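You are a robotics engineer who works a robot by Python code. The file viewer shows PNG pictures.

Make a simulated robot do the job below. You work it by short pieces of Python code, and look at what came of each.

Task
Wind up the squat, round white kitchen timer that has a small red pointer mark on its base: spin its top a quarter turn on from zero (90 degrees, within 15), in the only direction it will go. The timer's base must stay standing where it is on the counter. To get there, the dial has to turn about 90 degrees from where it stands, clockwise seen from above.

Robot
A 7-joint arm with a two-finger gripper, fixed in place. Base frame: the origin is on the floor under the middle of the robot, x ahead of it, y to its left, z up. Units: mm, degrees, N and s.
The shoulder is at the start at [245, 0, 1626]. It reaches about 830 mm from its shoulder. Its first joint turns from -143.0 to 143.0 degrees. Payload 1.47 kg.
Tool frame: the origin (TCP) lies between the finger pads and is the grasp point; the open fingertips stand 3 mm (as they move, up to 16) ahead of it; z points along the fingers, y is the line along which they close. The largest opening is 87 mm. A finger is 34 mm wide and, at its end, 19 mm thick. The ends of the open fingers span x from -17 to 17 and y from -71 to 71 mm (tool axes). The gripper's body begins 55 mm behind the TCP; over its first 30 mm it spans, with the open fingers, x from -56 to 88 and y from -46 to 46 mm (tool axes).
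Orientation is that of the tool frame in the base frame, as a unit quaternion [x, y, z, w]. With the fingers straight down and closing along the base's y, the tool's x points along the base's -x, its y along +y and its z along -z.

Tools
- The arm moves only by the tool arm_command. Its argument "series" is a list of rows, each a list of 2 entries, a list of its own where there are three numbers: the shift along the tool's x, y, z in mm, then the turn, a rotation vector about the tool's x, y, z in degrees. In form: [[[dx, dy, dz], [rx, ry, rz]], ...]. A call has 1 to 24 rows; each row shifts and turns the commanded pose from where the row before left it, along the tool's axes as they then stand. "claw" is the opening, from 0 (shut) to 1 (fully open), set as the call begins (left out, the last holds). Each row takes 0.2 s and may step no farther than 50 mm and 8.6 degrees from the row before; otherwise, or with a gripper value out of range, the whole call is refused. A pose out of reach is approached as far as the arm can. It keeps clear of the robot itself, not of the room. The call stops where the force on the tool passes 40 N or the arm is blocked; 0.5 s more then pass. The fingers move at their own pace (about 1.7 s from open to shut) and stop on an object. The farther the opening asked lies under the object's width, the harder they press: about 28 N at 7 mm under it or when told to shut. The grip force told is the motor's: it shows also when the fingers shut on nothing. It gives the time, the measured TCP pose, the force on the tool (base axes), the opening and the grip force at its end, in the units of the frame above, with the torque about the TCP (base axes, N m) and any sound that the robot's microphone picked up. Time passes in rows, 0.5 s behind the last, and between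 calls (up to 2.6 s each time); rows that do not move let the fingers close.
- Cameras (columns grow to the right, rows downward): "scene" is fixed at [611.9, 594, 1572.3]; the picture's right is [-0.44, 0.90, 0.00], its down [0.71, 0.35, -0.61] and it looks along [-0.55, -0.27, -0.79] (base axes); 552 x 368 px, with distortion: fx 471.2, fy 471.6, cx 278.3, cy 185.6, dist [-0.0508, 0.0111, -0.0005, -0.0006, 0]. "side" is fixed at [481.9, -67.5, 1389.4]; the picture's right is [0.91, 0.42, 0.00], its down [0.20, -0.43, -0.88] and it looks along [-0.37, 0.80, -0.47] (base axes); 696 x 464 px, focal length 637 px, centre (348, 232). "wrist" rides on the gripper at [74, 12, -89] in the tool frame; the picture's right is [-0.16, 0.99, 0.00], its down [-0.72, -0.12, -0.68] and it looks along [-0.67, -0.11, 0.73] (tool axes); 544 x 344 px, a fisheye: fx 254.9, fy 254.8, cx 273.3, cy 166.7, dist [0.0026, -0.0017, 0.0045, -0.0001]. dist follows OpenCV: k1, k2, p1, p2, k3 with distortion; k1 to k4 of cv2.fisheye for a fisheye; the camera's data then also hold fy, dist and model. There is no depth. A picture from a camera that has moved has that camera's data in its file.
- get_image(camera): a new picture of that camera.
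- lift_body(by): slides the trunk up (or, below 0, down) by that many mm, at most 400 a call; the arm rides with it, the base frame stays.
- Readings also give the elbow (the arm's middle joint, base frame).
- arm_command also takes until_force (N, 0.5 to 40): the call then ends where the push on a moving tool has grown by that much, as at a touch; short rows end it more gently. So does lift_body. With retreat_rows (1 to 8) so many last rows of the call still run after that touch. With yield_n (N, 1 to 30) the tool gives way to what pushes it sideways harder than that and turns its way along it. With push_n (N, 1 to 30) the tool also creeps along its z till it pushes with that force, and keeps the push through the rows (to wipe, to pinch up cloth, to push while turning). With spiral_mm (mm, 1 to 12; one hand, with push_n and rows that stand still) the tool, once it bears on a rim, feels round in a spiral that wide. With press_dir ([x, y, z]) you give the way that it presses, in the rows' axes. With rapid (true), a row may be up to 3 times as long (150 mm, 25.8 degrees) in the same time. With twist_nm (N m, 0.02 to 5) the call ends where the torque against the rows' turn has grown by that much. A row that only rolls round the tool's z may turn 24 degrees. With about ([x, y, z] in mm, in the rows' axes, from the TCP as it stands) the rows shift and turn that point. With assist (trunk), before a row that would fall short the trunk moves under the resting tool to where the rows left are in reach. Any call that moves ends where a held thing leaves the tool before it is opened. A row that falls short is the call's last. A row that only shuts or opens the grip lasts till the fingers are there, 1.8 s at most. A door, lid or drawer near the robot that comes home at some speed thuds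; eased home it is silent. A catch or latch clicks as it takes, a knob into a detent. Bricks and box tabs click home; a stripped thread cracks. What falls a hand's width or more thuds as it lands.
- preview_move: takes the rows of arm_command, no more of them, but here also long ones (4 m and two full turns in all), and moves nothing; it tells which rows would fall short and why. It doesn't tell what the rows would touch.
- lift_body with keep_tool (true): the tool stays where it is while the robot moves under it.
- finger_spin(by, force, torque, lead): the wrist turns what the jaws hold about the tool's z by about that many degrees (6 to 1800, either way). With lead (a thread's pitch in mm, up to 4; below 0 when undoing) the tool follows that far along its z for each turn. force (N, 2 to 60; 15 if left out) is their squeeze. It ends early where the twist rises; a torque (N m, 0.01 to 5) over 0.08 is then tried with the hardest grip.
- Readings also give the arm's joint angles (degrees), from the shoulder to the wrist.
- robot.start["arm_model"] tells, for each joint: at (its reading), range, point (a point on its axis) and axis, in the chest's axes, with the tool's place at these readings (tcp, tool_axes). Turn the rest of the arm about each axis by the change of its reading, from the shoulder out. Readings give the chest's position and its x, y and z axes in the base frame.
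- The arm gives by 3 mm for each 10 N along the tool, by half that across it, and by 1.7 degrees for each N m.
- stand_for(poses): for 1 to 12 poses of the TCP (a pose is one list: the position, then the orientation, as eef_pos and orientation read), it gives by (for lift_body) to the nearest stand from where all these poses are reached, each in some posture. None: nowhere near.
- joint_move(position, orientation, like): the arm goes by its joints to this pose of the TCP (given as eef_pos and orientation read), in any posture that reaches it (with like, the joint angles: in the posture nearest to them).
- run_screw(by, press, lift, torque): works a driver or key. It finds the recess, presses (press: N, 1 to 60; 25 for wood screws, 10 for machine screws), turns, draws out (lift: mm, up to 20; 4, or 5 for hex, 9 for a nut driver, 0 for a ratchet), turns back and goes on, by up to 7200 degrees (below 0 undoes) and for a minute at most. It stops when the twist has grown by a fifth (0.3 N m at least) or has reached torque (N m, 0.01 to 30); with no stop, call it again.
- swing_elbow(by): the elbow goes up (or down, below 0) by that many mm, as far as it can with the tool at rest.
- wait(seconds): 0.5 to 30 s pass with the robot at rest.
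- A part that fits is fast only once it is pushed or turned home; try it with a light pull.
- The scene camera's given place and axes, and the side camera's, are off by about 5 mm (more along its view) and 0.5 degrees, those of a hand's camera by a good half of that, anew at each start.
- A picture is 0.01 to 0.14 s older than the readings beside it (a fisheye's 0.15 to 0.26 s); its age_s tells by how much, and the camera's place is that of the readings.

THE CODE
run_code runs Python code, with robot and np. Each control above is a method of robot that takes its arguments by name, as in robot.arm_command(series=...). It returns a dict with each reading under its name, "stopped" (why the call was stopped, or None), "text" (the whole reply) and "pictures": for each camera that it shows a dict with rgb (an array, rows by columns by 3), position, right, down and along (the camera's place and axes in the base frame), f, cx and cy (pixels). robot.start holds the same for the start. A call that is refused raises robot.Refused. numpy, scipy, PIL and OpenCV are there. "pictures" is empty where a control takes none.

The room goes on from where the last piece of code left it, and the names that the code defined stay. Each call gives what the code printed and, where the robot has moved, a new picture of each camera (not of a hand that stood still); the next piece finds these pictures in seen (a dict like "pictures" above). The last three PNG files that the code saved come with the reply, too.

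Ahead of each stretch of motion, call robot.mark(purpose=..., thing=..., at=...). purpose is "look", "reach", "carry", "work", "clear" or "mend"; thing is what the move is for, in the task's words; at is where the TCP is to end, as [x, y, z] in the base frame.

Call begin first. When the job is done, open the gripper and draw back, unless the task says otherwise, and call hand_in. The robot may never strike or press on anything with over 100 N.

Request:
begin()

```text
The code runs in /workdir/runs/start0.
t: 0.0
eef_pos: [149.1, 384.9, 1196.5]
orientation: [0.0, 1.0, 0.0, -0.001]
wrist_force: [-0.2, 0.0, -0.1]
moment: [0.01, -0.02, 0.03]
grip_width: 86.9
grasp_force: 0.1
joint angles: [-71.1, 11.8, -33.6, 18.5, -58.2, -39.3, 87.9]
elbow: [141.5, 225.2, 1380.7]
trunk travel left (down, up): [-916.0, 324.0]
chest position: [-0.1, -0.1, 1541.2]
chest axes: [[1.0, 0.0004, 0.0], [-0.0004, 1.0, 0.0], [0.0, 0.0, 1.0]]
at 0 s; pictures: scene, wrist, side
```

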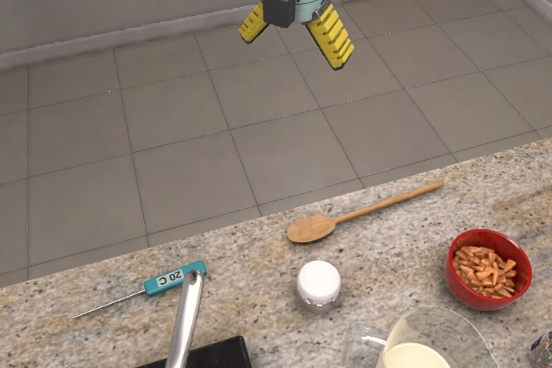

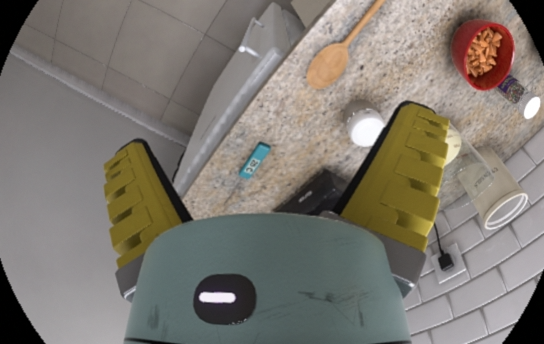

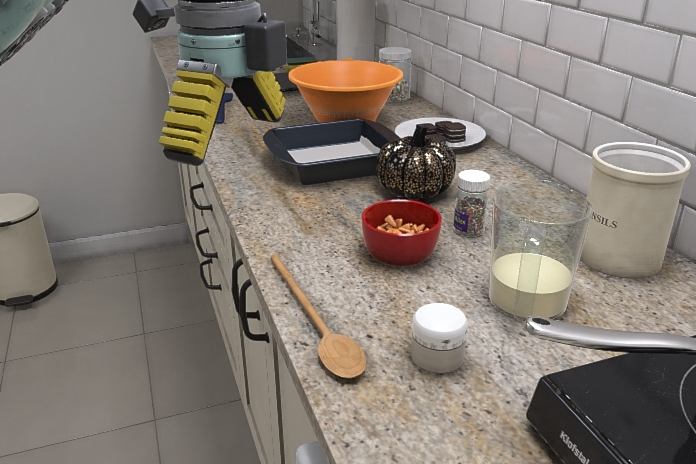

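```python
from PIL import Image
import cv2
S=robot.start
print(S.keys())
for k,p in S['pictures'].items():
    print(k,{a:(b if a!='rgb' else b.shape) for a,b in p.items()})
print(S['arm_model'])
def crop(p,cx,cy,r,name,s=8):
    im=Image.fromarray(p['rgb']).crop((cx-r,cy-r,cx+r,cy+r)).resize((2*r*s,2*r*s),Image.BICUBIC)
    im.save(name)
crop(S['pictures']['scene'],318,288,50,'a.png')
crop(S['pictures']['side'],439,338,50,'b.png')
crop(S['pictures']['wrist'],364,124,50,'c.png')
```

```text
dict_keys(['stopped', 'text', 't', 'eef_pos', 'orientation', 'wrist_force', 'moment', 'grip_width', 'grasp_force', 'joint angles', 'elbow', 'trunk travel left (down, up)', 'chest position', 'chest axes', 'pictures', 'arm_model'])
scene {'position': array([ 611.9,  594. , 1572.3]), 'right': array([-0.4438,  0.8961,  0.    ]), 'down': array([ 0.7112,  0.3522, -0.6084]), 'along': array([-0.5452, -0.27  , -0.7936]), 'f': 471.2, 'cx': 278.3, 'cy': 185.6, 'fy': 471.6, 'dist': array([-0.0508,  0.0111, -0.0005, -0.0006,  0.    ]), 'model': 'radial', 'age_s': 0.037, 'rgb': (368, 552, 3)}
wrist {'position': array([  75.9,  397. , 1286.8]), 'right': array([ 0.1579,  0.9875, -0.    ]), 'down': array([ 0.7245, -0.1159,  0.6794]), 'along': array([ 0.671 , -0.1073, -0.7337]), 'f': 254.9, 'cx': 273.3, 'cy': 166.7, 'fy': 254.8, 'dist': array([ 0.0026, -0.0017,  0.0045, -0.0001]), 'model': 'fisheye', 'age_s': 0.177, 'rgb': (344, 544, 3)}
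side {'position': array([ 481.9,  -67.5, 1389.4]), 'right': array([0.9061, 0.4232, 0.    ]), 'down': array([ 0.199 , -0.4262, -0.8825]), 'along': array([-0.3734,  0.7996, -0.4704]), 'f': 637.4, 'cx': 348.0, 'cy': 232.0, 'age_s': 0.048, 'rgb': (464, 696, 3)}
{'at': [-71.09, 11.82, -33.57, 18.48, -58.24, -39.34, 87.87], 'range': [[-141.0, 141.0], [-24.0, 37.0], [-36.0, 36.0], [-17.0, 37.0], [-164.0, 164.0], [-39.0, 39.0], [-172.0, 172.0]], 'point': [[245.0, 0.0, 85.0], [254.2, 26.9, -89.0], [245.8, 82.6, -159.1], [143.1, 225.3, -161.0], [144.6, 266.7, -138.9], [149.0, 385.0, -161.8], [148.9, 385.0, -221.8]], 'axis': [[0.0, 0.0, -1.0], [2.8381, -0.9722, 0.0], [-0.528, -1.5413, -1.16], [2.1626, 1.5191, -3.0026], [0.0325, 0.8822, 0.4697], [2.998, -0.1103, -0.0004], [-0.0001, 0.0, -1.0]], 'slides': [False, False, False, False, False, False, False], 'tcp': [148.9, 385.0, -344.2], 'tool_axes': [[-1.0, -0.0004, 0.0001], [-0.0004, 1.0, 0.0], [-0.0001, 0.0, -1.0]]}
at 0 s; pictures: a.png, b.png, c.png
```

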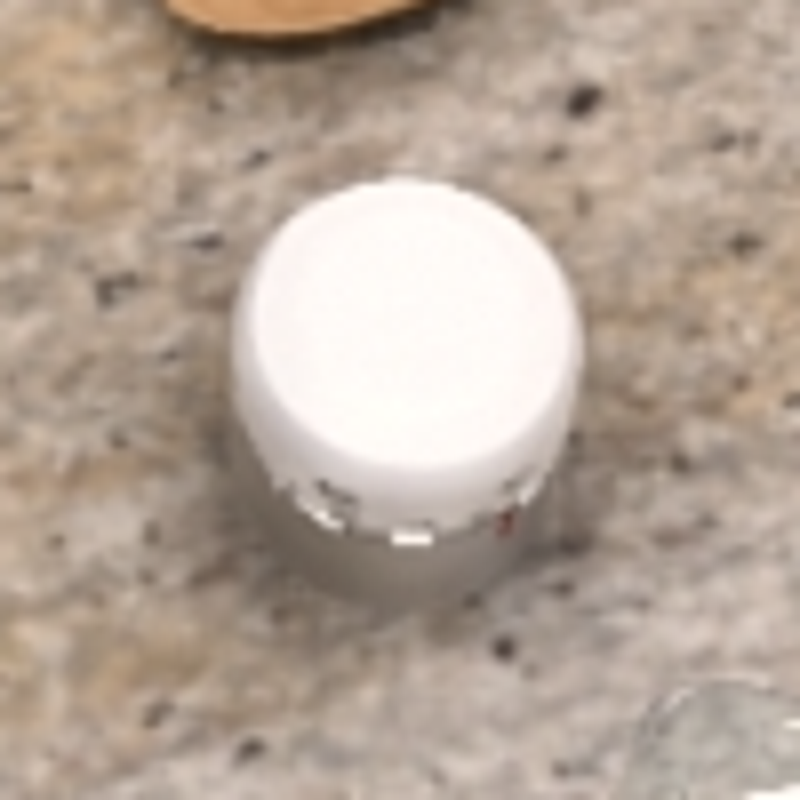

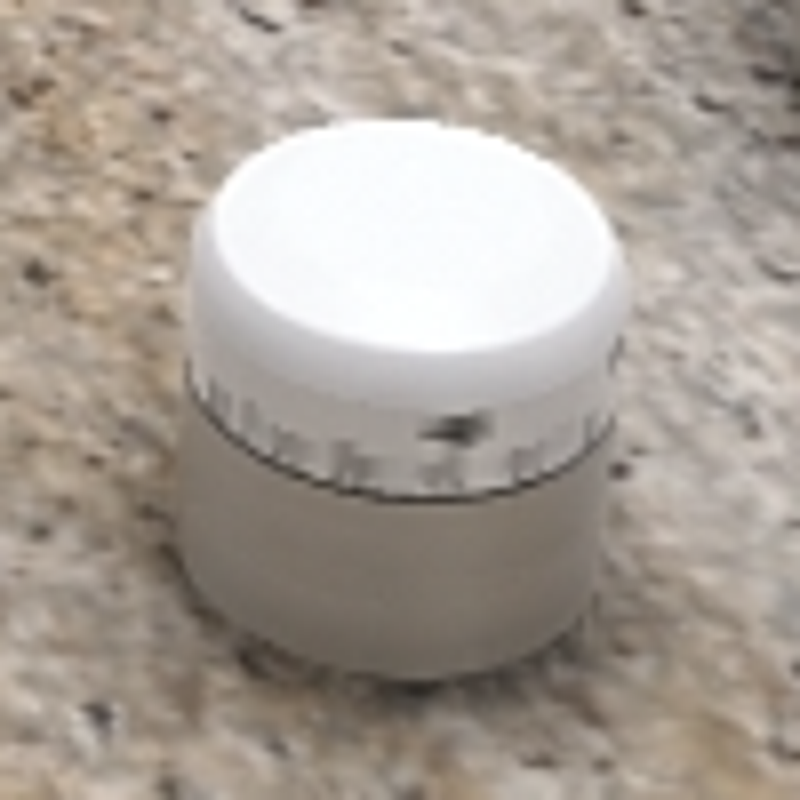

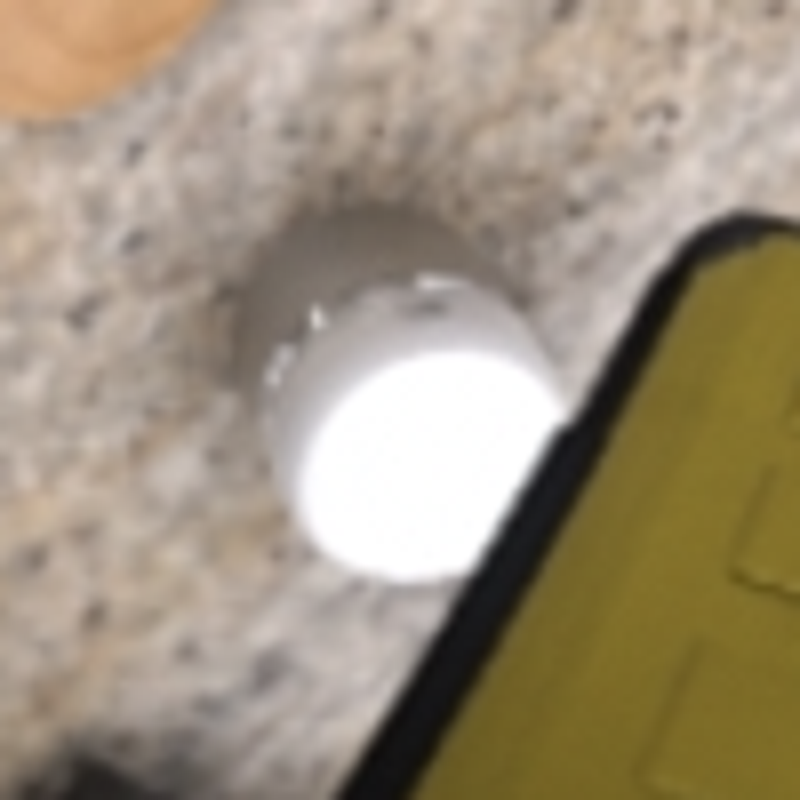

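```python
from scipy.spatial.transform import Rotation as R
from scipy.optimize import least_squares
def axes(p): return np.array([p['right'],p['down'],p['along']],float)
def K(p): return np.array([[p['f'],0,p['cx']],[0,p.get('fy',p['f']),p['cy']],[0,0,1.]])
def ray(p,u,v):
    pt=np.array([[[u,v]]],float)
    m=p.get('model')
    if m=='fisheye': x=cv2.fisheye.undistortPoints(pt,K(p),np.array(p['dist'],float))[0,0]
    elif m=='radial': x=cv2.undistortPoints(pt,K(p),np.array(p['dist'],float))[0,0]
    else: x=np.array([(u-p['cx'])/p['f'],(v-p['cy'])/p['f']])
    d=axes(p).T@np.array([x[0],x[1],1]); return d/np.linalg.norm(d)
def proj(p,P):
    P=np.atleast_2d(np.array(P,float))
    c=(P-np.array(p['position']))@axes(p).T
    m=p.get('model')
    if m=='fisheye': return cv2.fisheye.projectPoints(c[:,None,:],np.zeros(3),np.zeros(3),K(p),np.array(p['dist'],float))[0][:,0]
    return cv2.projectPoints(c[:,None,:],np.zeros(3),np.zeros(3),K(p),np.array(p['dist'],float) if m else None)[0][:,0]
def tri(obs):
    A=np.zeros((3,3));b=np.zeros(3)
    for p,u,v in obs:
        d=ray(p,u,v);M=np.eye(3)-np.outer(d,d);A+=M;b+=M@p['position']
    X=np.linalg.solve(A,b)
    return X,[np.linalg.norm(np.cross(X-p['position'],ray(p,u,v))) for p,u,v in obs]
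def onz(p,u,v,z):
    d=ray(p,u,v);return p['position']+d*(z-p['position'][2])/d[2]
P0=S['pictures']
def uc(cx,cy,x,y,r=50,s=8): return (cx-r+(x+.5)/s-.5, cy-r+(y+.5)/s-.5)
o=[(P0['scene'],*uc(318,288,410,322)),(P0['side'],*uc(439,338,415,236)),(P0['wrist'],*uc(364,124,437,467))]
print(tri(o));print(tri(o[:2]))
X=tri(o)[0]
for p,w in ((P0['scene'],350/8),(P0['side'],440/8)):
    c=axes(p)@(X-p['position']);print(c,w*c[2]/p['f'])
print('spoon tip',tri([(P0['scene'],443,184),(P0['side'],274,257)]))
```

```text
(array([321.2202316 , 512.59815313, 965.2552024 ]), [np.float64(4.166404747381392), np.float64(5.162308896291884), np.float64(1.77098736904135)])
(array([322.71731743, 512.01955366, 967.63561418]), [np.float64(4.441158198718248), np.float64(4.441158198718254)])
[ 56.05948624 133.9248731  662.20785976] 61.484706843533495
[ 99.90560025  95.09467711 723.36202156] 62.41749480002955
spoon tip (array([ 30.47386764, 630.79831744, 911.66146249]), [np.float64(4.436989304820489), np.float64(4.436989304820436)])
at 0 s; pictures: none, as the robot has not moved
```

```python
def big(p,box,s,name):
    im=Image.fromarray(p['rgb']).crop(box);im=im.resize((im.width*s,im.height*s),Image.BICUBIC);im.save(name)
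big(P0['scene'],(130,168,552,368),3,'a.png')
big(P0['side'],(340,140,696,464),3,'b.png')
big(P0['wrist'],(200,0,544,260),3,'c.png')
```

```text
at 0 s; pictures: a.png, b.png, c.png
```

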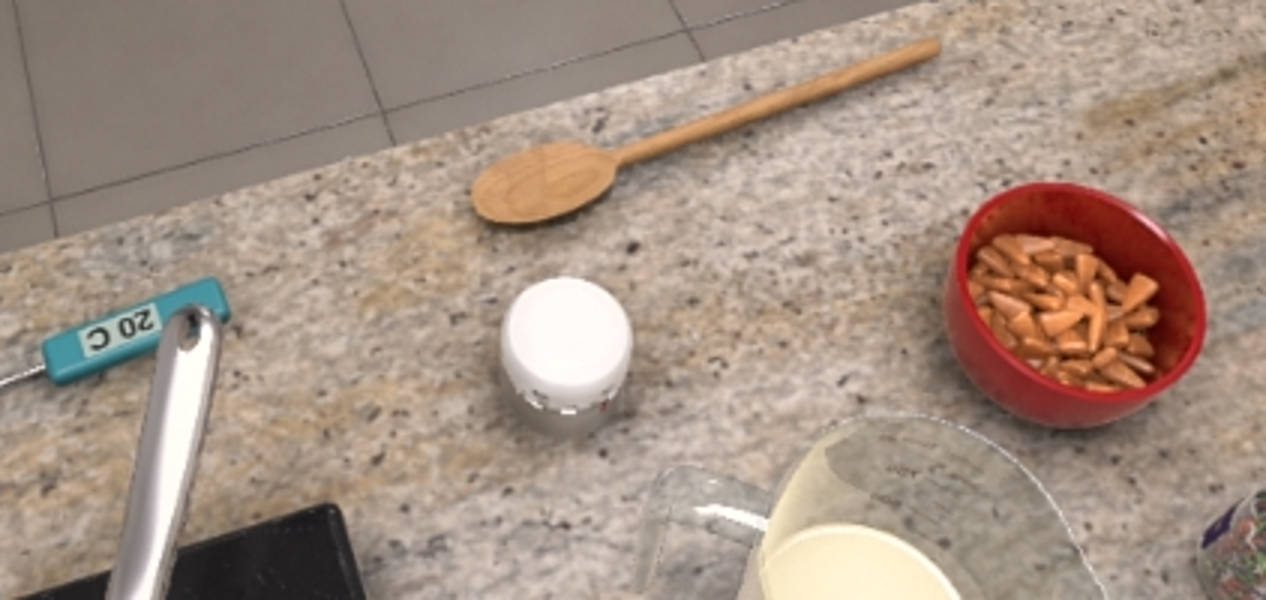

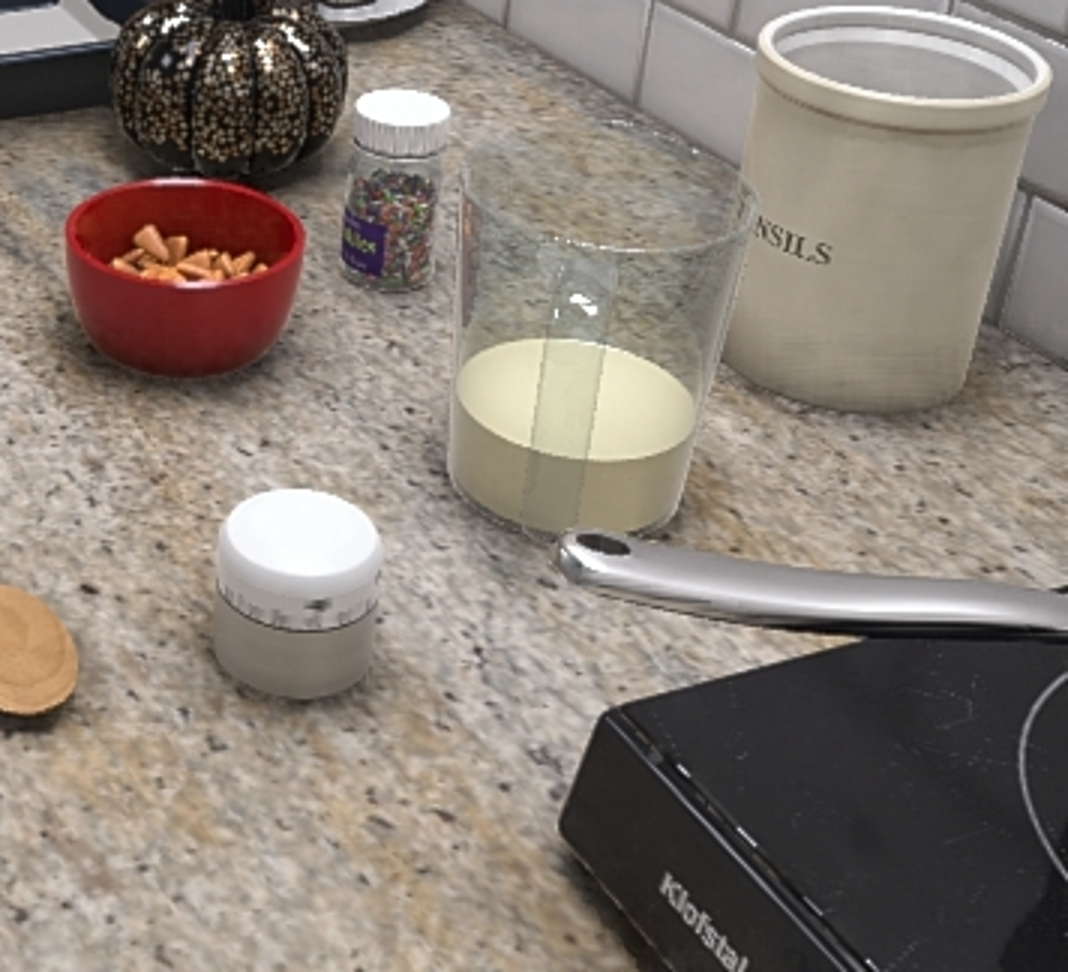

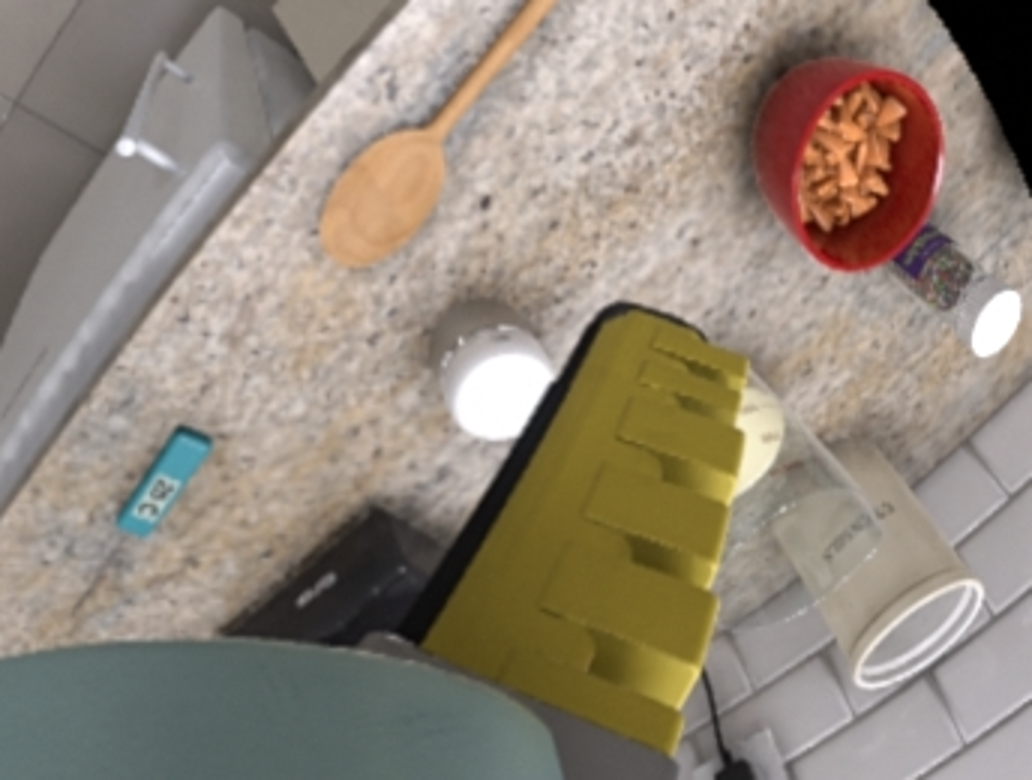

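```python
def ortho(p,z,x0=0,x1=600,y0=200,y1=800,res=1.0):
    xs=np.arange(x0,x1,res);ys=np.arange(y1,y0,-res)
    XX,YY=np.meshgrid(xs,ys)
    Pw=np.c_[XX.ravel(),YY.ravel(),np.full(XX.size,z)]
    uv=proj(p,Pw).astype(np.float32).reshape(*XX.shape,2)
    return cv2.remap(p['rgb'],uv[...,0],uv[...,1],cv2.INTER_CUBIC),uv
# average a few still pictures to cut the grain
def avg(cam,n=6):
    ps=[robot.get_image(camera=cam)['pictures'][cam] for i in range(n)]
    q=dict(ps[-1]);q['rgb']=np.mean([a['rgb'].astype(float) for a in ps],0).round().astype(np.uint8);return q
A0={c:avg(c) for c in ('scene','side','wrist')}
O={c:ortho(A0[c],905) for c in A0}
Image.fromarray(np.hstack([O[c][0] for c in O])).save('a.png')
print('pan handle',tri([(P0['scene'],130+195/3,168+327/3),(P0['side'],340+603/3,140+543/3)]))
print('hob corner',tri([(P0['scene'],130+333/3,168+508/3),(P0['side'],340+608/3,140+712/3)]))
print('jug handle',tri([(P0['scene'],130+680/3,168+490/3),(P0['side'],340+580/3,140+315/3)]))
```

```text
pan handle (array([ 438.49905627,  396.99842663, 1073.9346904 ]), [np.float64(5.62846520193827), np.float64(5.62846520193826)])
hob corner (array([445.72035409, 455.17476715, 968.75767192]), [np.float64(4.136483473279145), np.float64(4.136483473279186)])
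jug handle (array([ 401.69296238,  588.01628565, 1041.08272097]), [np.float64(4.676638509326388), np.float64(4.676638509326399)])
at 0 s; pictures: a.png
```

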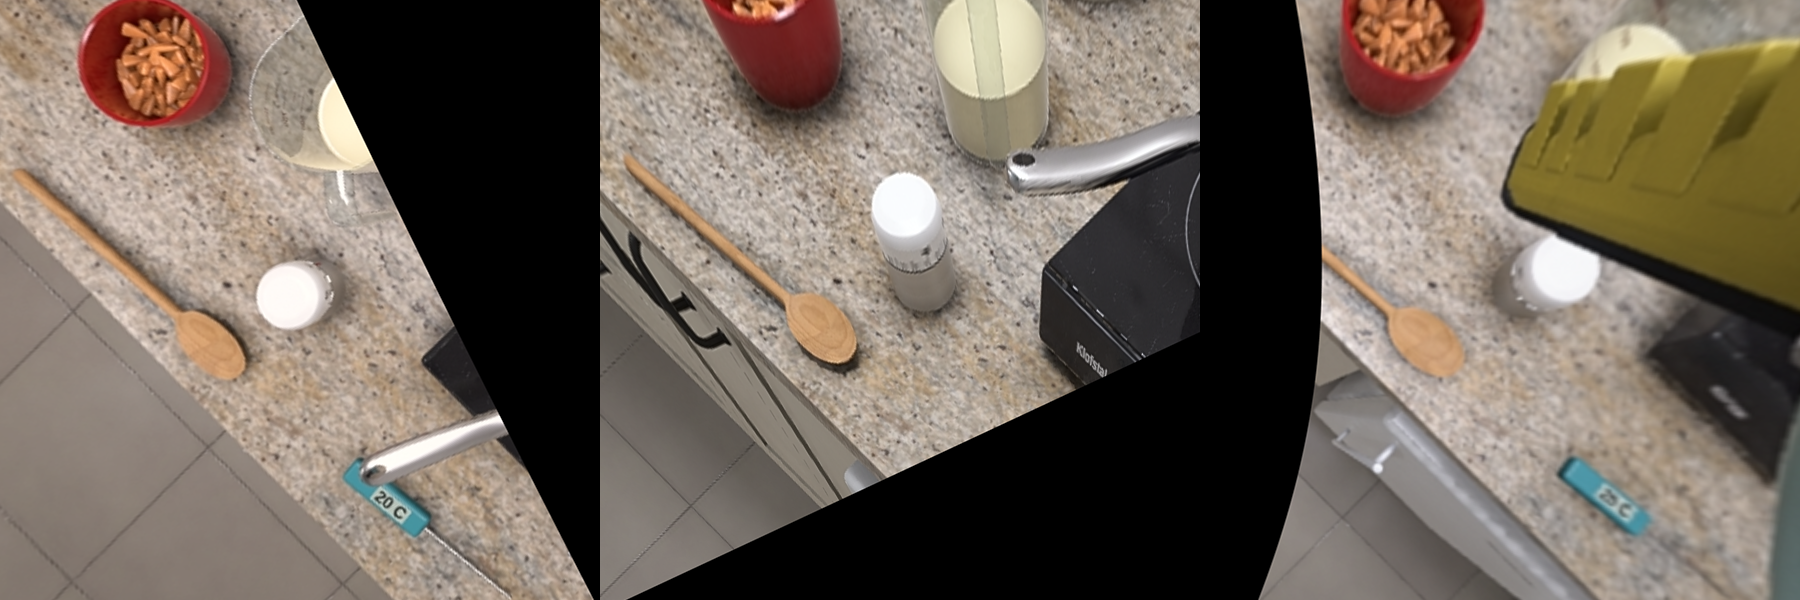

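```python
def hp(im):
    g=cv2.cvtColor(im,cv2.COLOR_RGB2GRAY).astype(np.float32)
    return cv2.GaussianBlur(g,(0,0),1.3)-cv2.GaussianBlur(g,(0,0),7)
def samp(uv,x,y):
    return np.array([cv2.getRectSubPix(np.ascontiguousarray(uv[...,k]),(1,1),(float(x),float(y)))[0,0] for k in (0,1)])
def match(Oa,Ob,h=18,sr=22,step=24,thr=0.62,masks=None):
    a=hp(Oa[0]);b=hp(Ob[0]);out=[]
    H,W=a.shape
    for y in range(h+sr,H-h-sr,step):
        for x in range(h+sr,W-h-sr,step):
            if masks is not None and not masks[y-h:y+h+1,x-h:x+h+1].all(): continue
            t=a[y-h:y+h+1,x-h:x+h+1]
            if t.std()<1: continue
            r=cv2.matchTemplate(b[y-h-sr:y+h+sr+1,x-h-sr:x+h+sr+1],t,cv2.TM_CCOEFF_NORMED)
            j,i=np.unravel_index(r.argmax(),r.shape)
            if r[j,i]<thr or min(i,j)==0 or max(i,j)==2*sr: continue
            dx=.5*(r[j,i-1]-r[j,i+1])/(r[j,i-1]-2*r[j,i]+r[j,i+1]);dy=.5*(r[j-1,i]-r[j+1,i])/(r[j-1,i]-2*r[j,i]+r[j+1,i])
            X=x+i-sr+dx;Y=y+j-sr+dy
            out.append((samp(Oa[1],x,y),samp(Ob[1],X,Y),(x,y),(X-x,Y-y),r[j,i]))
    return out
def mk(polys):
    m=np.ones((600,600),np.uint8)
    for p in polys: cv2.fillPoly(m,[np.array(p,np.int32)],0)
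    return m.astype(bool)
common=[[(0,195),(420,600),(0,600)],[(5,165),(30,148),(200,285),(262,320),(262,375),(215,388),(170,340)],[(335,455),(370,450),(530,600),(480,600)]]
M={'scene':mk(common+[[(70,0),(240,0),(240,135),(70,135)],[(240,0),(600,0),(600,600),(415,370),(400,230),(320,230),(240,130)],[(250,255),(355,255),(355,335),(250,335)],[(350,455),(500,400),(520,440),(370,490)]]),
 'side':mk(common+[[(95,0),(250,0),(250,120),(140,120)],[(325,0),(600,0),(600,330),(480,390),(435,350),(435,210),(345,160)],[(265,168),(350,168),(362,320),(285,320)],[(600,325),(600,600),(20,600)]]),
 'wrist':mk(common+[[(0,0),(290,0),(250,120),(125,125),(125,330),(0,330)],[(370,0),(600,0),(600,600),(550,600),(560,480),(440,365),(400,300),(330,330),(285,290),(295,190)]])}
MM={}
for a,b in (('scene','side'),('scene','wrist'),('side','wrist')):
    m=match(O[a],O[b],masks=M[a]&M[b],step=16);MM[a,b]=m
    d=np.array([k[3] for k in m]);print(a,b,len(m),d.mean(0),d.std(0))
def adj(p,v):
    q=dict(p);Rm=R.from_rotvec(np.radians(v[3:6])).as_matrix();Ax=axes(p)
    q['position']=p['position']+Ax.T@v[:3]
    B=Rm@Ax;q['right'],q['down'],q['along']=B;return q
names=['scene','side','wrist']
top_obs={'scene':uc(318,288,410,322),'side':uc(439,338,415,236),'wrist':uc(364,124,437,467)}
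def res(v):
    C={n:adj(A0[n],v[6*i:6*i+6]) for i,n in enumerate(names)};z=v[18]
    r=[]
    for (a,b),m in MM.items():
        for k in m: r+=list((onz(C[a],*k[0],z)-onz(C[b],*k[1],z))[:2]/0.8)
    r+=list(v[0:6]/[3,3,5,.3,.3,.3])+list(v[6:12]/[3,3,5,.3,.3,.3])+list(v[12:18]/[1.7,1.7,2.8,.2,.2,.2])
    return np.array(r)
v0=np.zeros(19);v0[18]=905
s=least_squares(res,v0,loss='soft_l1',f_scale=2,diff_step=None,x_scale=1.0)
print(s.x.round(2),np.sqrt(np.mean(s.fun[:-18]**2)))
print(np.sqrt(np.diag(np.linalg.inv(s.jac.T@s.jac))).round(2))
C={n:adj(A0[n],s.x[6*i:6*i+6]) for i,n in enumerate(names)};ZC=s.x[18];V1=s.x.copy()
print(tri([(C[n],*top_obs[n]) for n in names]),tri([(C[n],*top_obs[n]) for n in names[:2]]))
```

```text
scene side 79 [10.14057602 -3.41512673] [0.32101167 1.40524405]
scene wrist 84 [ 5.64029652 -0.11475513] [1.13167951 0.34333828]
side wrist 91 [-4.88619703  3.42630114] [0.97924612 1.23089218]
[ 4.8000e-01  5.5000e-01 -1.3800e+00  4.0000e-02  2.5000e-01  2.1000e-01
 -3.8200e+00  7.6000e-01  4.3000e-01 -3.0000e-01  1.6000e-01 -3.0000e-02
  3.8000e-01  6.9000e-01  8.9000e-01  1.5000e-01 -5.0000e-02 -1.4000e-01
  9.1089e+02] 0.13150330479544672
[2.06 2.25 3.46 0.15 0.14 0.12 2.14 2.08 3.39 0.07 0.14 0.08 1.52 1.61
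 2.06 0.1  0.12 0.12 2.71]
(array([320.01119982, 511.4212412 , 967.88260495]), [np.float64(0.48448743497310925), np.float64(0.40098146079109465), np.float64(0.4758544205854746)]) (array([320.24537453, 511.0103368 , 968.18774135]), [np.float64(0.29057119350787797), np.float64(0.29057119350785)])
at 0 s; pictures: none, as the robot has not moved
```

```python
from PIL import ImageDraw
def overlay(p,c,rings,name=None,r=45,s=9,pts=()):
    cu=proj(p,[c[0],c[1],945])[0];x0,y0=int(cu[0]-r),int(cu[1]-r)
    im=Image.fromarray(p['rgb']).crop((x0,y0,x0+2*r,y0+2*r)).resize((2*r*s,2*r*s),Image.BICUBIC);d=ImageDraw.Draw(im)
    th=np.radians(np.arange(0,360,6))
    for rad,z,col in rings:
        uv=proj(p,np.c_[c[0]+rad*np.cos(th),c[1]+rad*np.sin(th),np.full(len(th),z)])
        for u,v in uv:
            X=(u-x0+.5)*s;Y=(v-y0+.5)*s;d.ellipse((X-1.5,Y-1.5,X+1.5,Y+1.5),fill=col)
    for P in pts:
        u,v=proj(p,P)[0];X=(u-x0+.5)*s;Y=(v-y0+.5)*s;d.ellipse((X-3,Y-3,X+3,Y+3),fill='magenta')
    if name: im.save(name)
    return im
c=(320.1,511.2)
rings=[(30.5,911,'blue'),(30.7,943,'lime'),(28,967.5,'red')]
overlay(C['side'],c,rings,'a.png');overlay(C['scene'],c,rings,'b.png');overlay(C['wrist'],c,rings,'c.png')
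m=onz(C['scene'],*uc(318,288,507,522),939);print(m,np.degrees(np.arctan2(m[1]-c[1],m[0]-c[0])),np.hypot(m[1]-c[1],m[0]-c[0]))
print('pan handle',tri([(C['scene'],130+195/3,168+327/3),(C['side'],340+603/3,140+543/3)]))
print('jug handle',tri([(C['scene'],130+680/3,168+490/3),(C['side'],340+580/3,140+315/3)]))
# jug rim
rs=[(130+x/3,168+y/3) for x,y in ((775,505),(810,450),(860,420),(910,415),(980,437),(1040,490),(1100,585))]
rd=[(340+x/3,140+y/3) for x,y in ((462,178),(500,222),(570,243),(640,250),(720,240),(758,205),(700,150),(620,122))]
def rr(v):
    return [np.hypot(*(onz(C[n],*u,v[2])[:2]-v[:2]))-v[3] for n,L in (('scene',rs),('side',rd)) for u in L]
j=least_squares(rr,[390,680,1060,60]);print(j.x,j.fun.round(1))
```

```text
[334.02646339 538.32645819 939.        ] 62.82447085281448 30.492476388295678
pan handle (array([ 436.58212347,  396.31178158, 1073.71255823]), [np.float64(1.6388526694445995), np.float64(1.638852669444511)])
jug handle (array([ 399.00428745,  587.77653763, 1041.37275145]), [np.float64(0.7848895231358072), np.float64(0.7848895231357564)])
[ 391.68787374  681.56127278 1054.48256402   60.66692626] [-1.1 -0.7  0.3  0.1 -1.5 -4.3  0.7 -1.1  3.4  1.8  0.5 -0.5 -2.1 -2.2
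  6.7]
at 0 s; pictures: a.png, b.png, c.png
```

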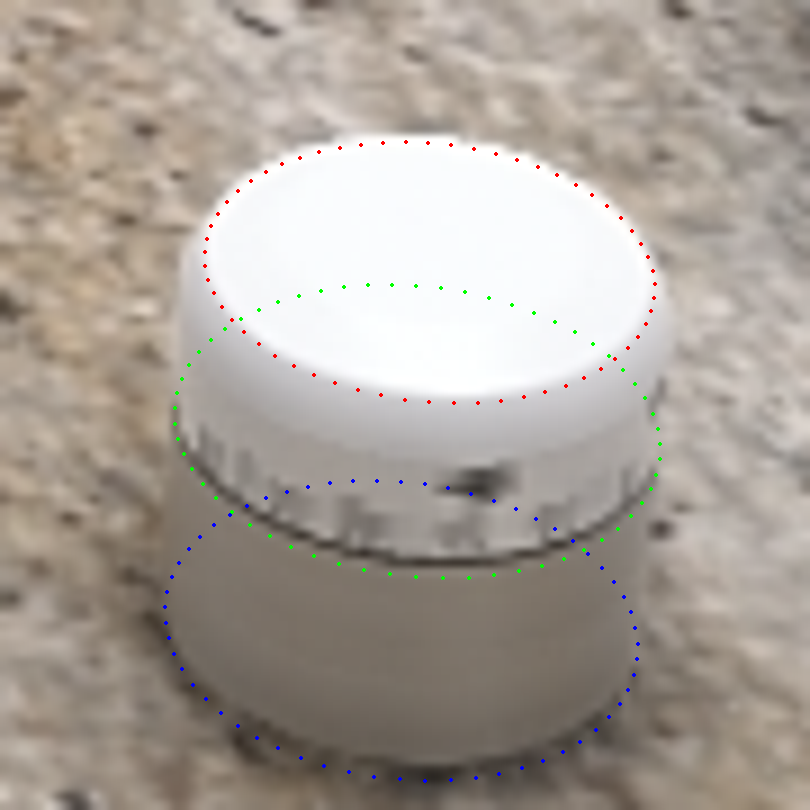

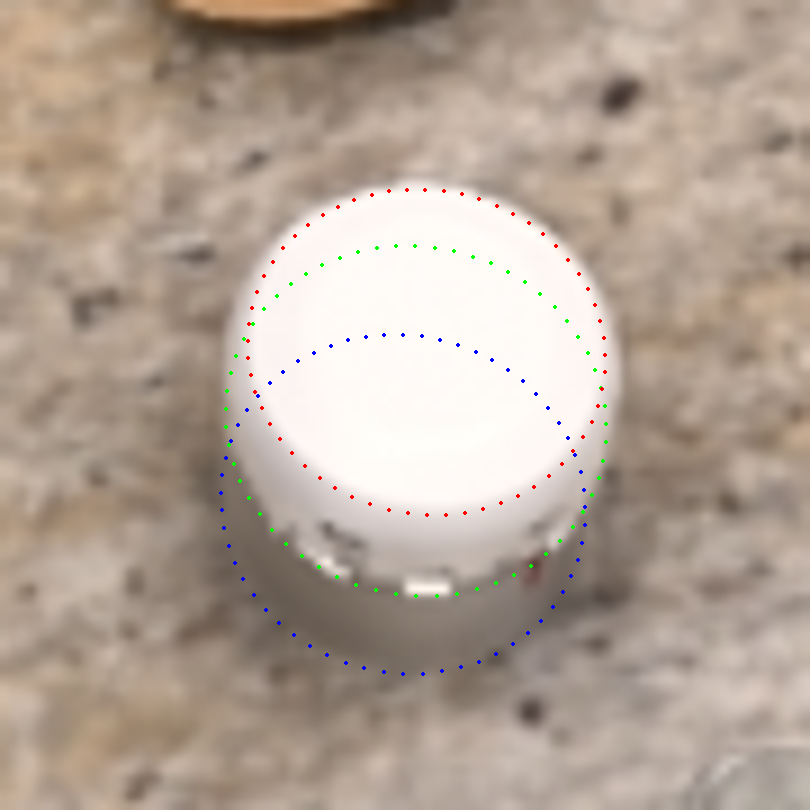

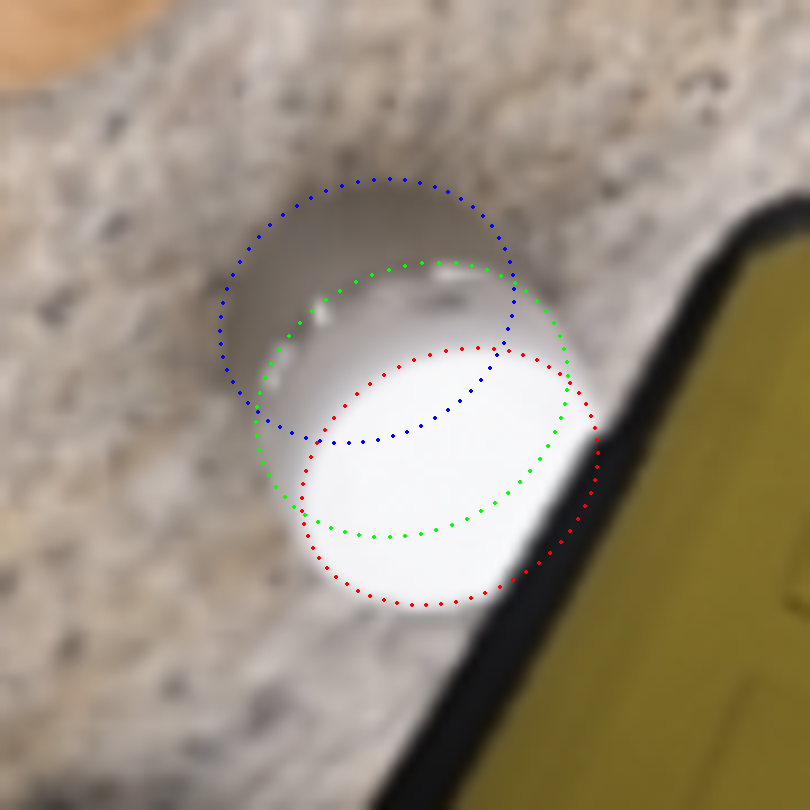

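```python
def pose(r): return np.array(r['eef_pos'],float),R.from_quat(r['orientation'])
p0,R0=pose(S)
def toolover(p,pos,Rt,box,s,name,rings):
    im=Image.fromarray(p['rgb']).crop(box);im=im.resize((im.width*s,im.height*s),Image.BICUBIC);d=ImageDraw.Draw(im)
    for pts,col in rings:
        for u,v in proj(p,pos+Rt.apply(np.array(pts,float))):
            X=(u-box[0]+.5)*s;Y=(v-box[1]+.5)*s;d.ellipse((X-2,Y-2,X+2,Y+2),fill=col)
    im.save(name)
th=np.radians(np.arange(0,360,10))
ring=lambda r,z:np.c_[r*np.cos(th),r*np.sin(th),np.full(len(th),z)]
tips=[[x,y,3] for x in(-17,0,17) for y in (-43.5,43.5)]
toolover(C['side'],p0,R0,(110,0,320,180),5,'a.png',[(ring(75,-85),'red'),(tips,'lime'),([[74,12,-89]],'magenta')])
toolover(C['scene'],p0,R0,(210,0,390,90),6,'b.png',[(ring(75,-85),'red'),(tips,'lime')])
def Rb(b):  # fingers down, tool x at bearing b
    b=np.radians(b);x=np.array([np.cos(b),np.sin(b),0]);z=np.array([0,0,-1.]);return R.from_matrix(np.c_[x,np.cross(z,x),z])
def rows_to(pos,Rt,wps):
    out=[]
    for P,Q in wps:
        out.append([Rt.inv().apply(np.array(P,float)-pos).tolist(),np.degrees((Rt.inv()*Q).as_rotvec()).tolist()]);pos,Rt=np.array(P,float),Q
    return out
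for b in (180,210,240,270):
    w=[([*c,1040],Rb(b)),([*c,960],Rb(b)),([*c,957],Rb(b-95)),([*c,1080],Rb(b-95))]
    print(b,robot.preview_move(series=rows_to(p0,R0,w))['text'])
    print(robot.stand_for(poses=[list(P)+Q.as_quat().tolist() for P,Q in w])['text'])
```

```text
180 would fall short: row 1, 2, 3, 4 (row 1: the arm can't take that pose from this posture; short by 92.0 mm and 0.0 degrees; no clear posture reaches the last pose from here; it does with the tool turned by [30.0, -3.0, 0.0] degrees about the base axes; with assist the robot looks for a place from which the rows are in reach)
by: None
210 would fall short: row 1, 2, 3, 4 (row 1: the arm can't take that pose from this posture; short by 92.0 mm and 10.0 degrees; no clear posture reaches the last pose from here; it does with the tool turned by [27.0, 13.0, 0.0] degrees about the base axes; with assist the robot looks for a place from which the rows are in reach)
by: None
240 would fall short: row 1, 2, 3, 4 (row 1: the arm can't take that pose from this posture; short by 95.0 mm and 21.0 degrees; no clear posture reaches the last pose from here; it does with the tool turned by [30.0, 5.0, 0.0] degrees about the base axes; with assist the robot looks for a place from which the rows are in reach)
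by: None
270 would fall short: row 1, 2, 3, 4 (row 1: the arm can't take that pose from this posture; short by 92.0 mm and 32.0 degrees; no clear posture reaches the last pose from here; it does with the tool turned by [30.0, -3.0, 0.0] degrees about the base axes; with assist the robot looks for a place from which the rows are in reach)
by: None
at 0 s; pictures: scene, wrist, side, a.png, b.png
```

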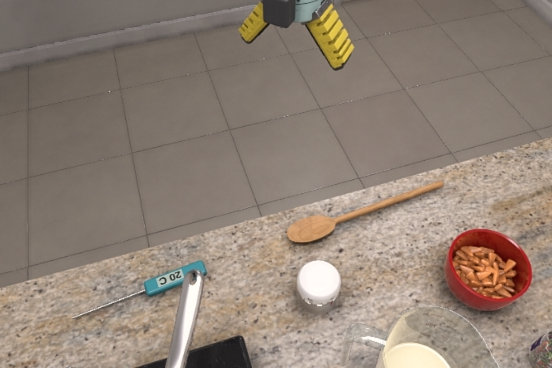

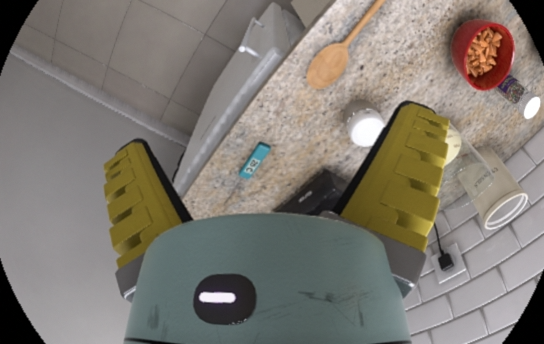

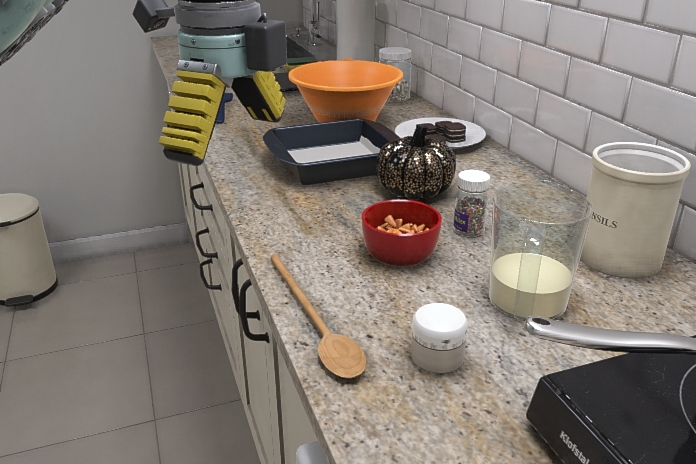

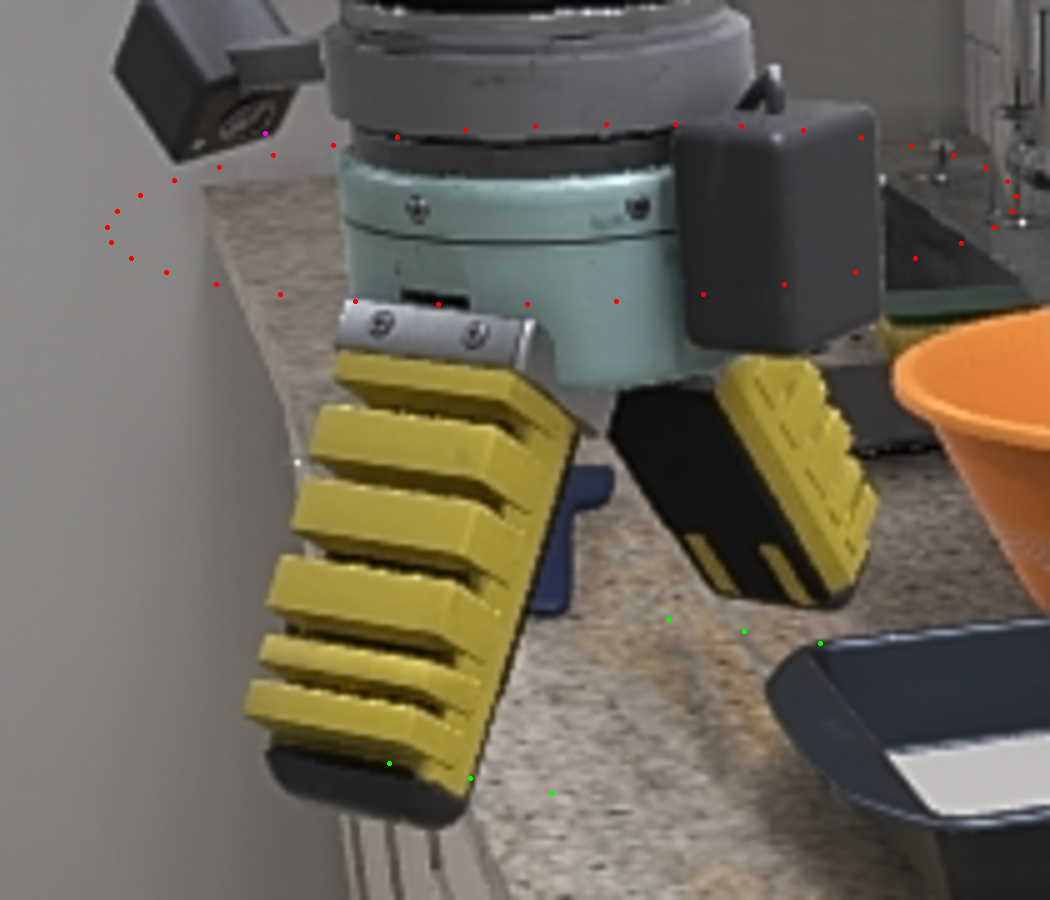

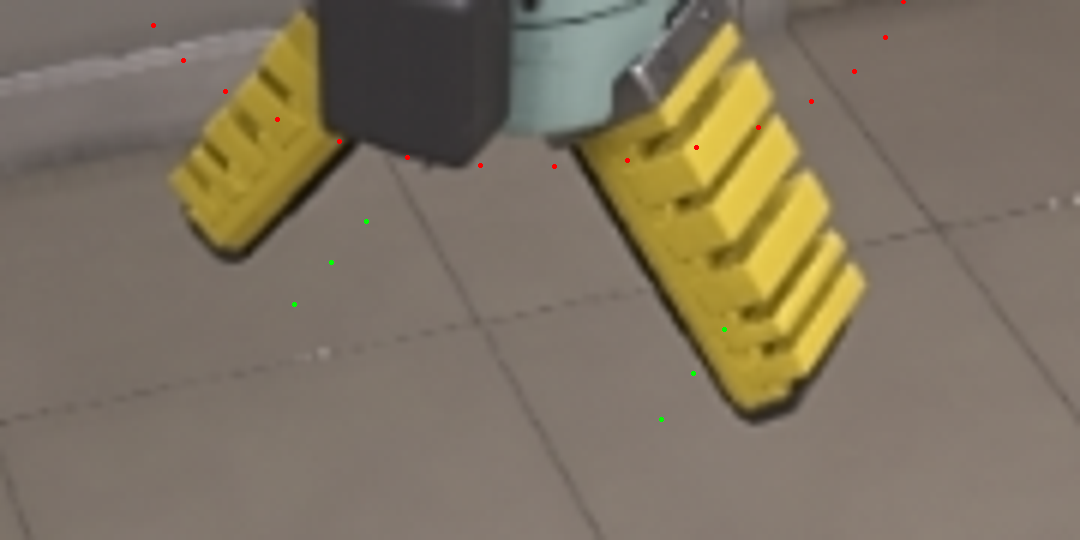

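```python
AM=S['arm_model'];q0=np.array(AM['at']);rng=np.array(AM['range']);AX=np.array(AM['axis']);PT=np.array(AM['point'])
print(np.linalg.norm(AX,axis=1))
T0=np.array(AM['tool_axes']).T
def fk(q,full=False):
    Rm=np.eye(3);t=np.zeros(3);pts=[]
    for i in range(7):
        pts.append(Rm@PT[i]+t)
        Ri=R.from_rotvec(AX[i]*np.radians(q[i]-q0[i])).as_matrix()
        t=t+Rm@(PT[i]-Ri@PT[i]);Rm=Rm@Ri
    p=Rm@np.array(AM['tcp'])+t
    return (p,Rm@T0,np.array(pts)) if full else (p,Rm@T0)
from scipy.optimize import minimize
rs_=np.random.default_rng(0)
for k in range(8):
    qi=rs_.uniform(rng[:,0],rng[:,1])
    f=lambda q:-np.hypot(*(fk(q,True)[2][5][:2]-[245,0]))
    m=minimize(f,qi,bounds=rng);print(round(-m.fun,1),m.x.round(1),fk(m.x,True)[2][5].round())
def sf(ws):
    r=robot.stand_for(poses=[list(map(float,P))+Q.as_quat().tolist() for P,Q in ws]);return r['by']
u=np.array([c[0]-245,c[1],0]);print(np.linalg.norm(u));u/=np.linalg.norm(u);tl=np.cross(u,[0,0,1])
for lean in (0,2,4,6,8,10,12,15,20,25,30):
    Q=R.from_rotvec(np.radians(lean)*tl)
    print(lean,(Q*Rb(225)).apply([0,0,1]).round(2),[sf([([*c,960],Q*Rb(b))]) for b in (135,180,225,270,315)])
```

```text
[1.         2.99999741 1.99999742 4.00001379 0.99997559 3.00002837
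 1.        ]
445.6 [ 38.6  23.7  -4.5  -2.2 164.   32.2  36.7] [ 644. -198.  -89.]
445.6 [  64.7   23.7   -8.4   -2.2 -164.    27.9 -160.4] [ 517. -353.  -89.]
446.3 [  64.8   23.7   -6.5   11.7    0.    -6.  -162.3] [ 517. -354.  -89.]
446.3 [-106.    23.7   -6.5   11.7    0.    38.8  165.4] [ 34. 393. -89.]
445.6 [  52.3   23.7   -8.4   -2.2 -164.    17.3    8.7] [ 586. -287.  -89.]
446.3 [-53.5  23.7  -6.5  11.7   0.    5.6 -61.3] [428. 407. -89.]
446.3 [  26.6   23.7   -6.5   11.7    0.     9.6 -143.1] [ 677. -110.  -89.]
445.6 [  93.8   23.7   -8.4   -2.2 -164.   -12.8 -120.3] [ 311. -441.  -89.]
516.6869942237757
0 [ 0.  0. -1.] [None, None, None, None, None]
2 [ 0.01  0.03 -1.  ] [-300.0, -300.0, -300.0, -300.0, -300.0]
4 [ 0.01  0.07 -1.  ] [-400.0, -400.0, -400.0, -400.0, -400.0]
6 [ 0.02  0.1  -0.99] [-400.0, -400.0, -400.0, -400.0, -400.0]
8 [ 0.02  0.14 -0.99] [-400.0, -400.0, -400.0, -400.0, -400.0]
10 [ 0.03  0.17 -0.98] [-300.0, -300.0, -300.0, -300.0, -300.0]
12 [ 0.03  0.21 -0.98] [-300.0, -300.0, -300.0, -300.0, -300.0]
15 [ 0.04  0.26 -0.97] [-300.0, -300.0, -300.0, -300.0, -300.0]
20 [ 0.05  0.34 -0.94] [-300.0, -300.0, -300.0, -300.0, -300.0]
25 [ 0.06  0.42 -0.91] [-300.0, -300.0, -300.0, -300.0, -300.0]
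30 [ 0.07  0.49 -0.87] [-300.0, -300.0, -300.0, -300.0, -300.0]
at 0 s; pictures: scene, wrist, side
```

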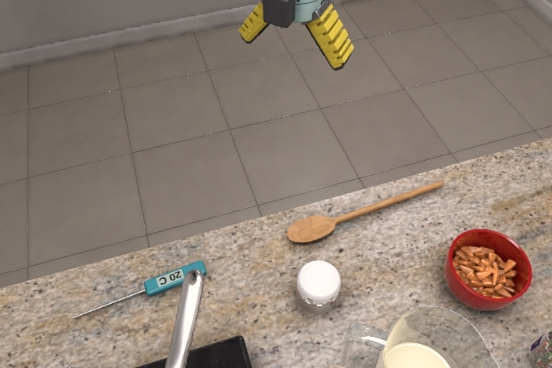

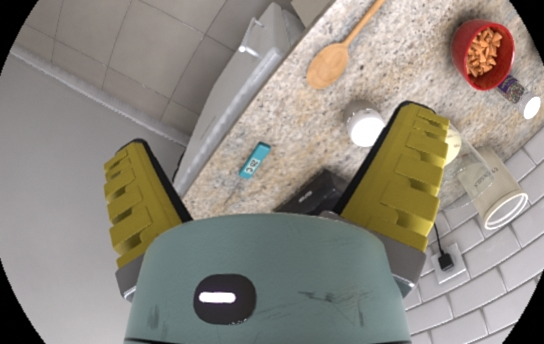

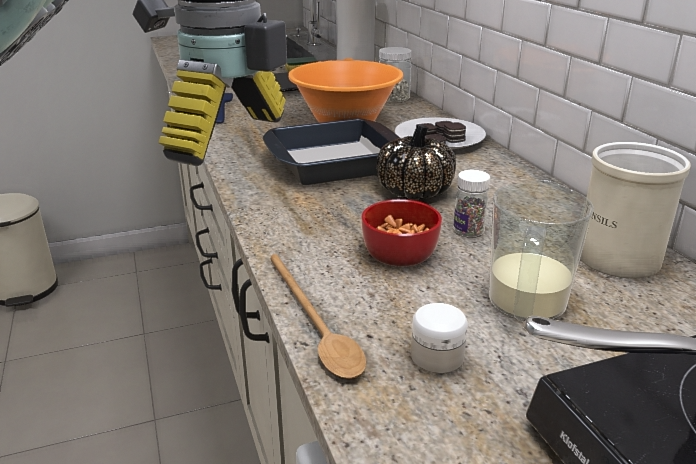

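```python
import time
t=time.time()
def maxr(z,lean=0,b=225):
    Q=R.from_rotvec(np.radians(lean)*tl)*Rb(b)
    lo,hi=480,560
    while hi-lo>1:
        m=(lo+hi)/2
        if sf([(np.array([245,0,z])+m*u,Q)]) is None: hi=m
        else: lo=m
    return lo,sf([(np.array([245,0,z])+lo*u,Q)])
for z in (920,940,960,980,1000):
    print(z,maxr(z),round(time.time()-t,1))
```

```text
920 (510.0, -400.0) 1.0
940 (508.125, -400.0) 2.0
960 (509.375, -300.0) 2.9
980 (510.625, -300.0) 3.9
1000 (510.625, -300.0) 4.9
at 0 s; pictures: scene, wrist, side
```

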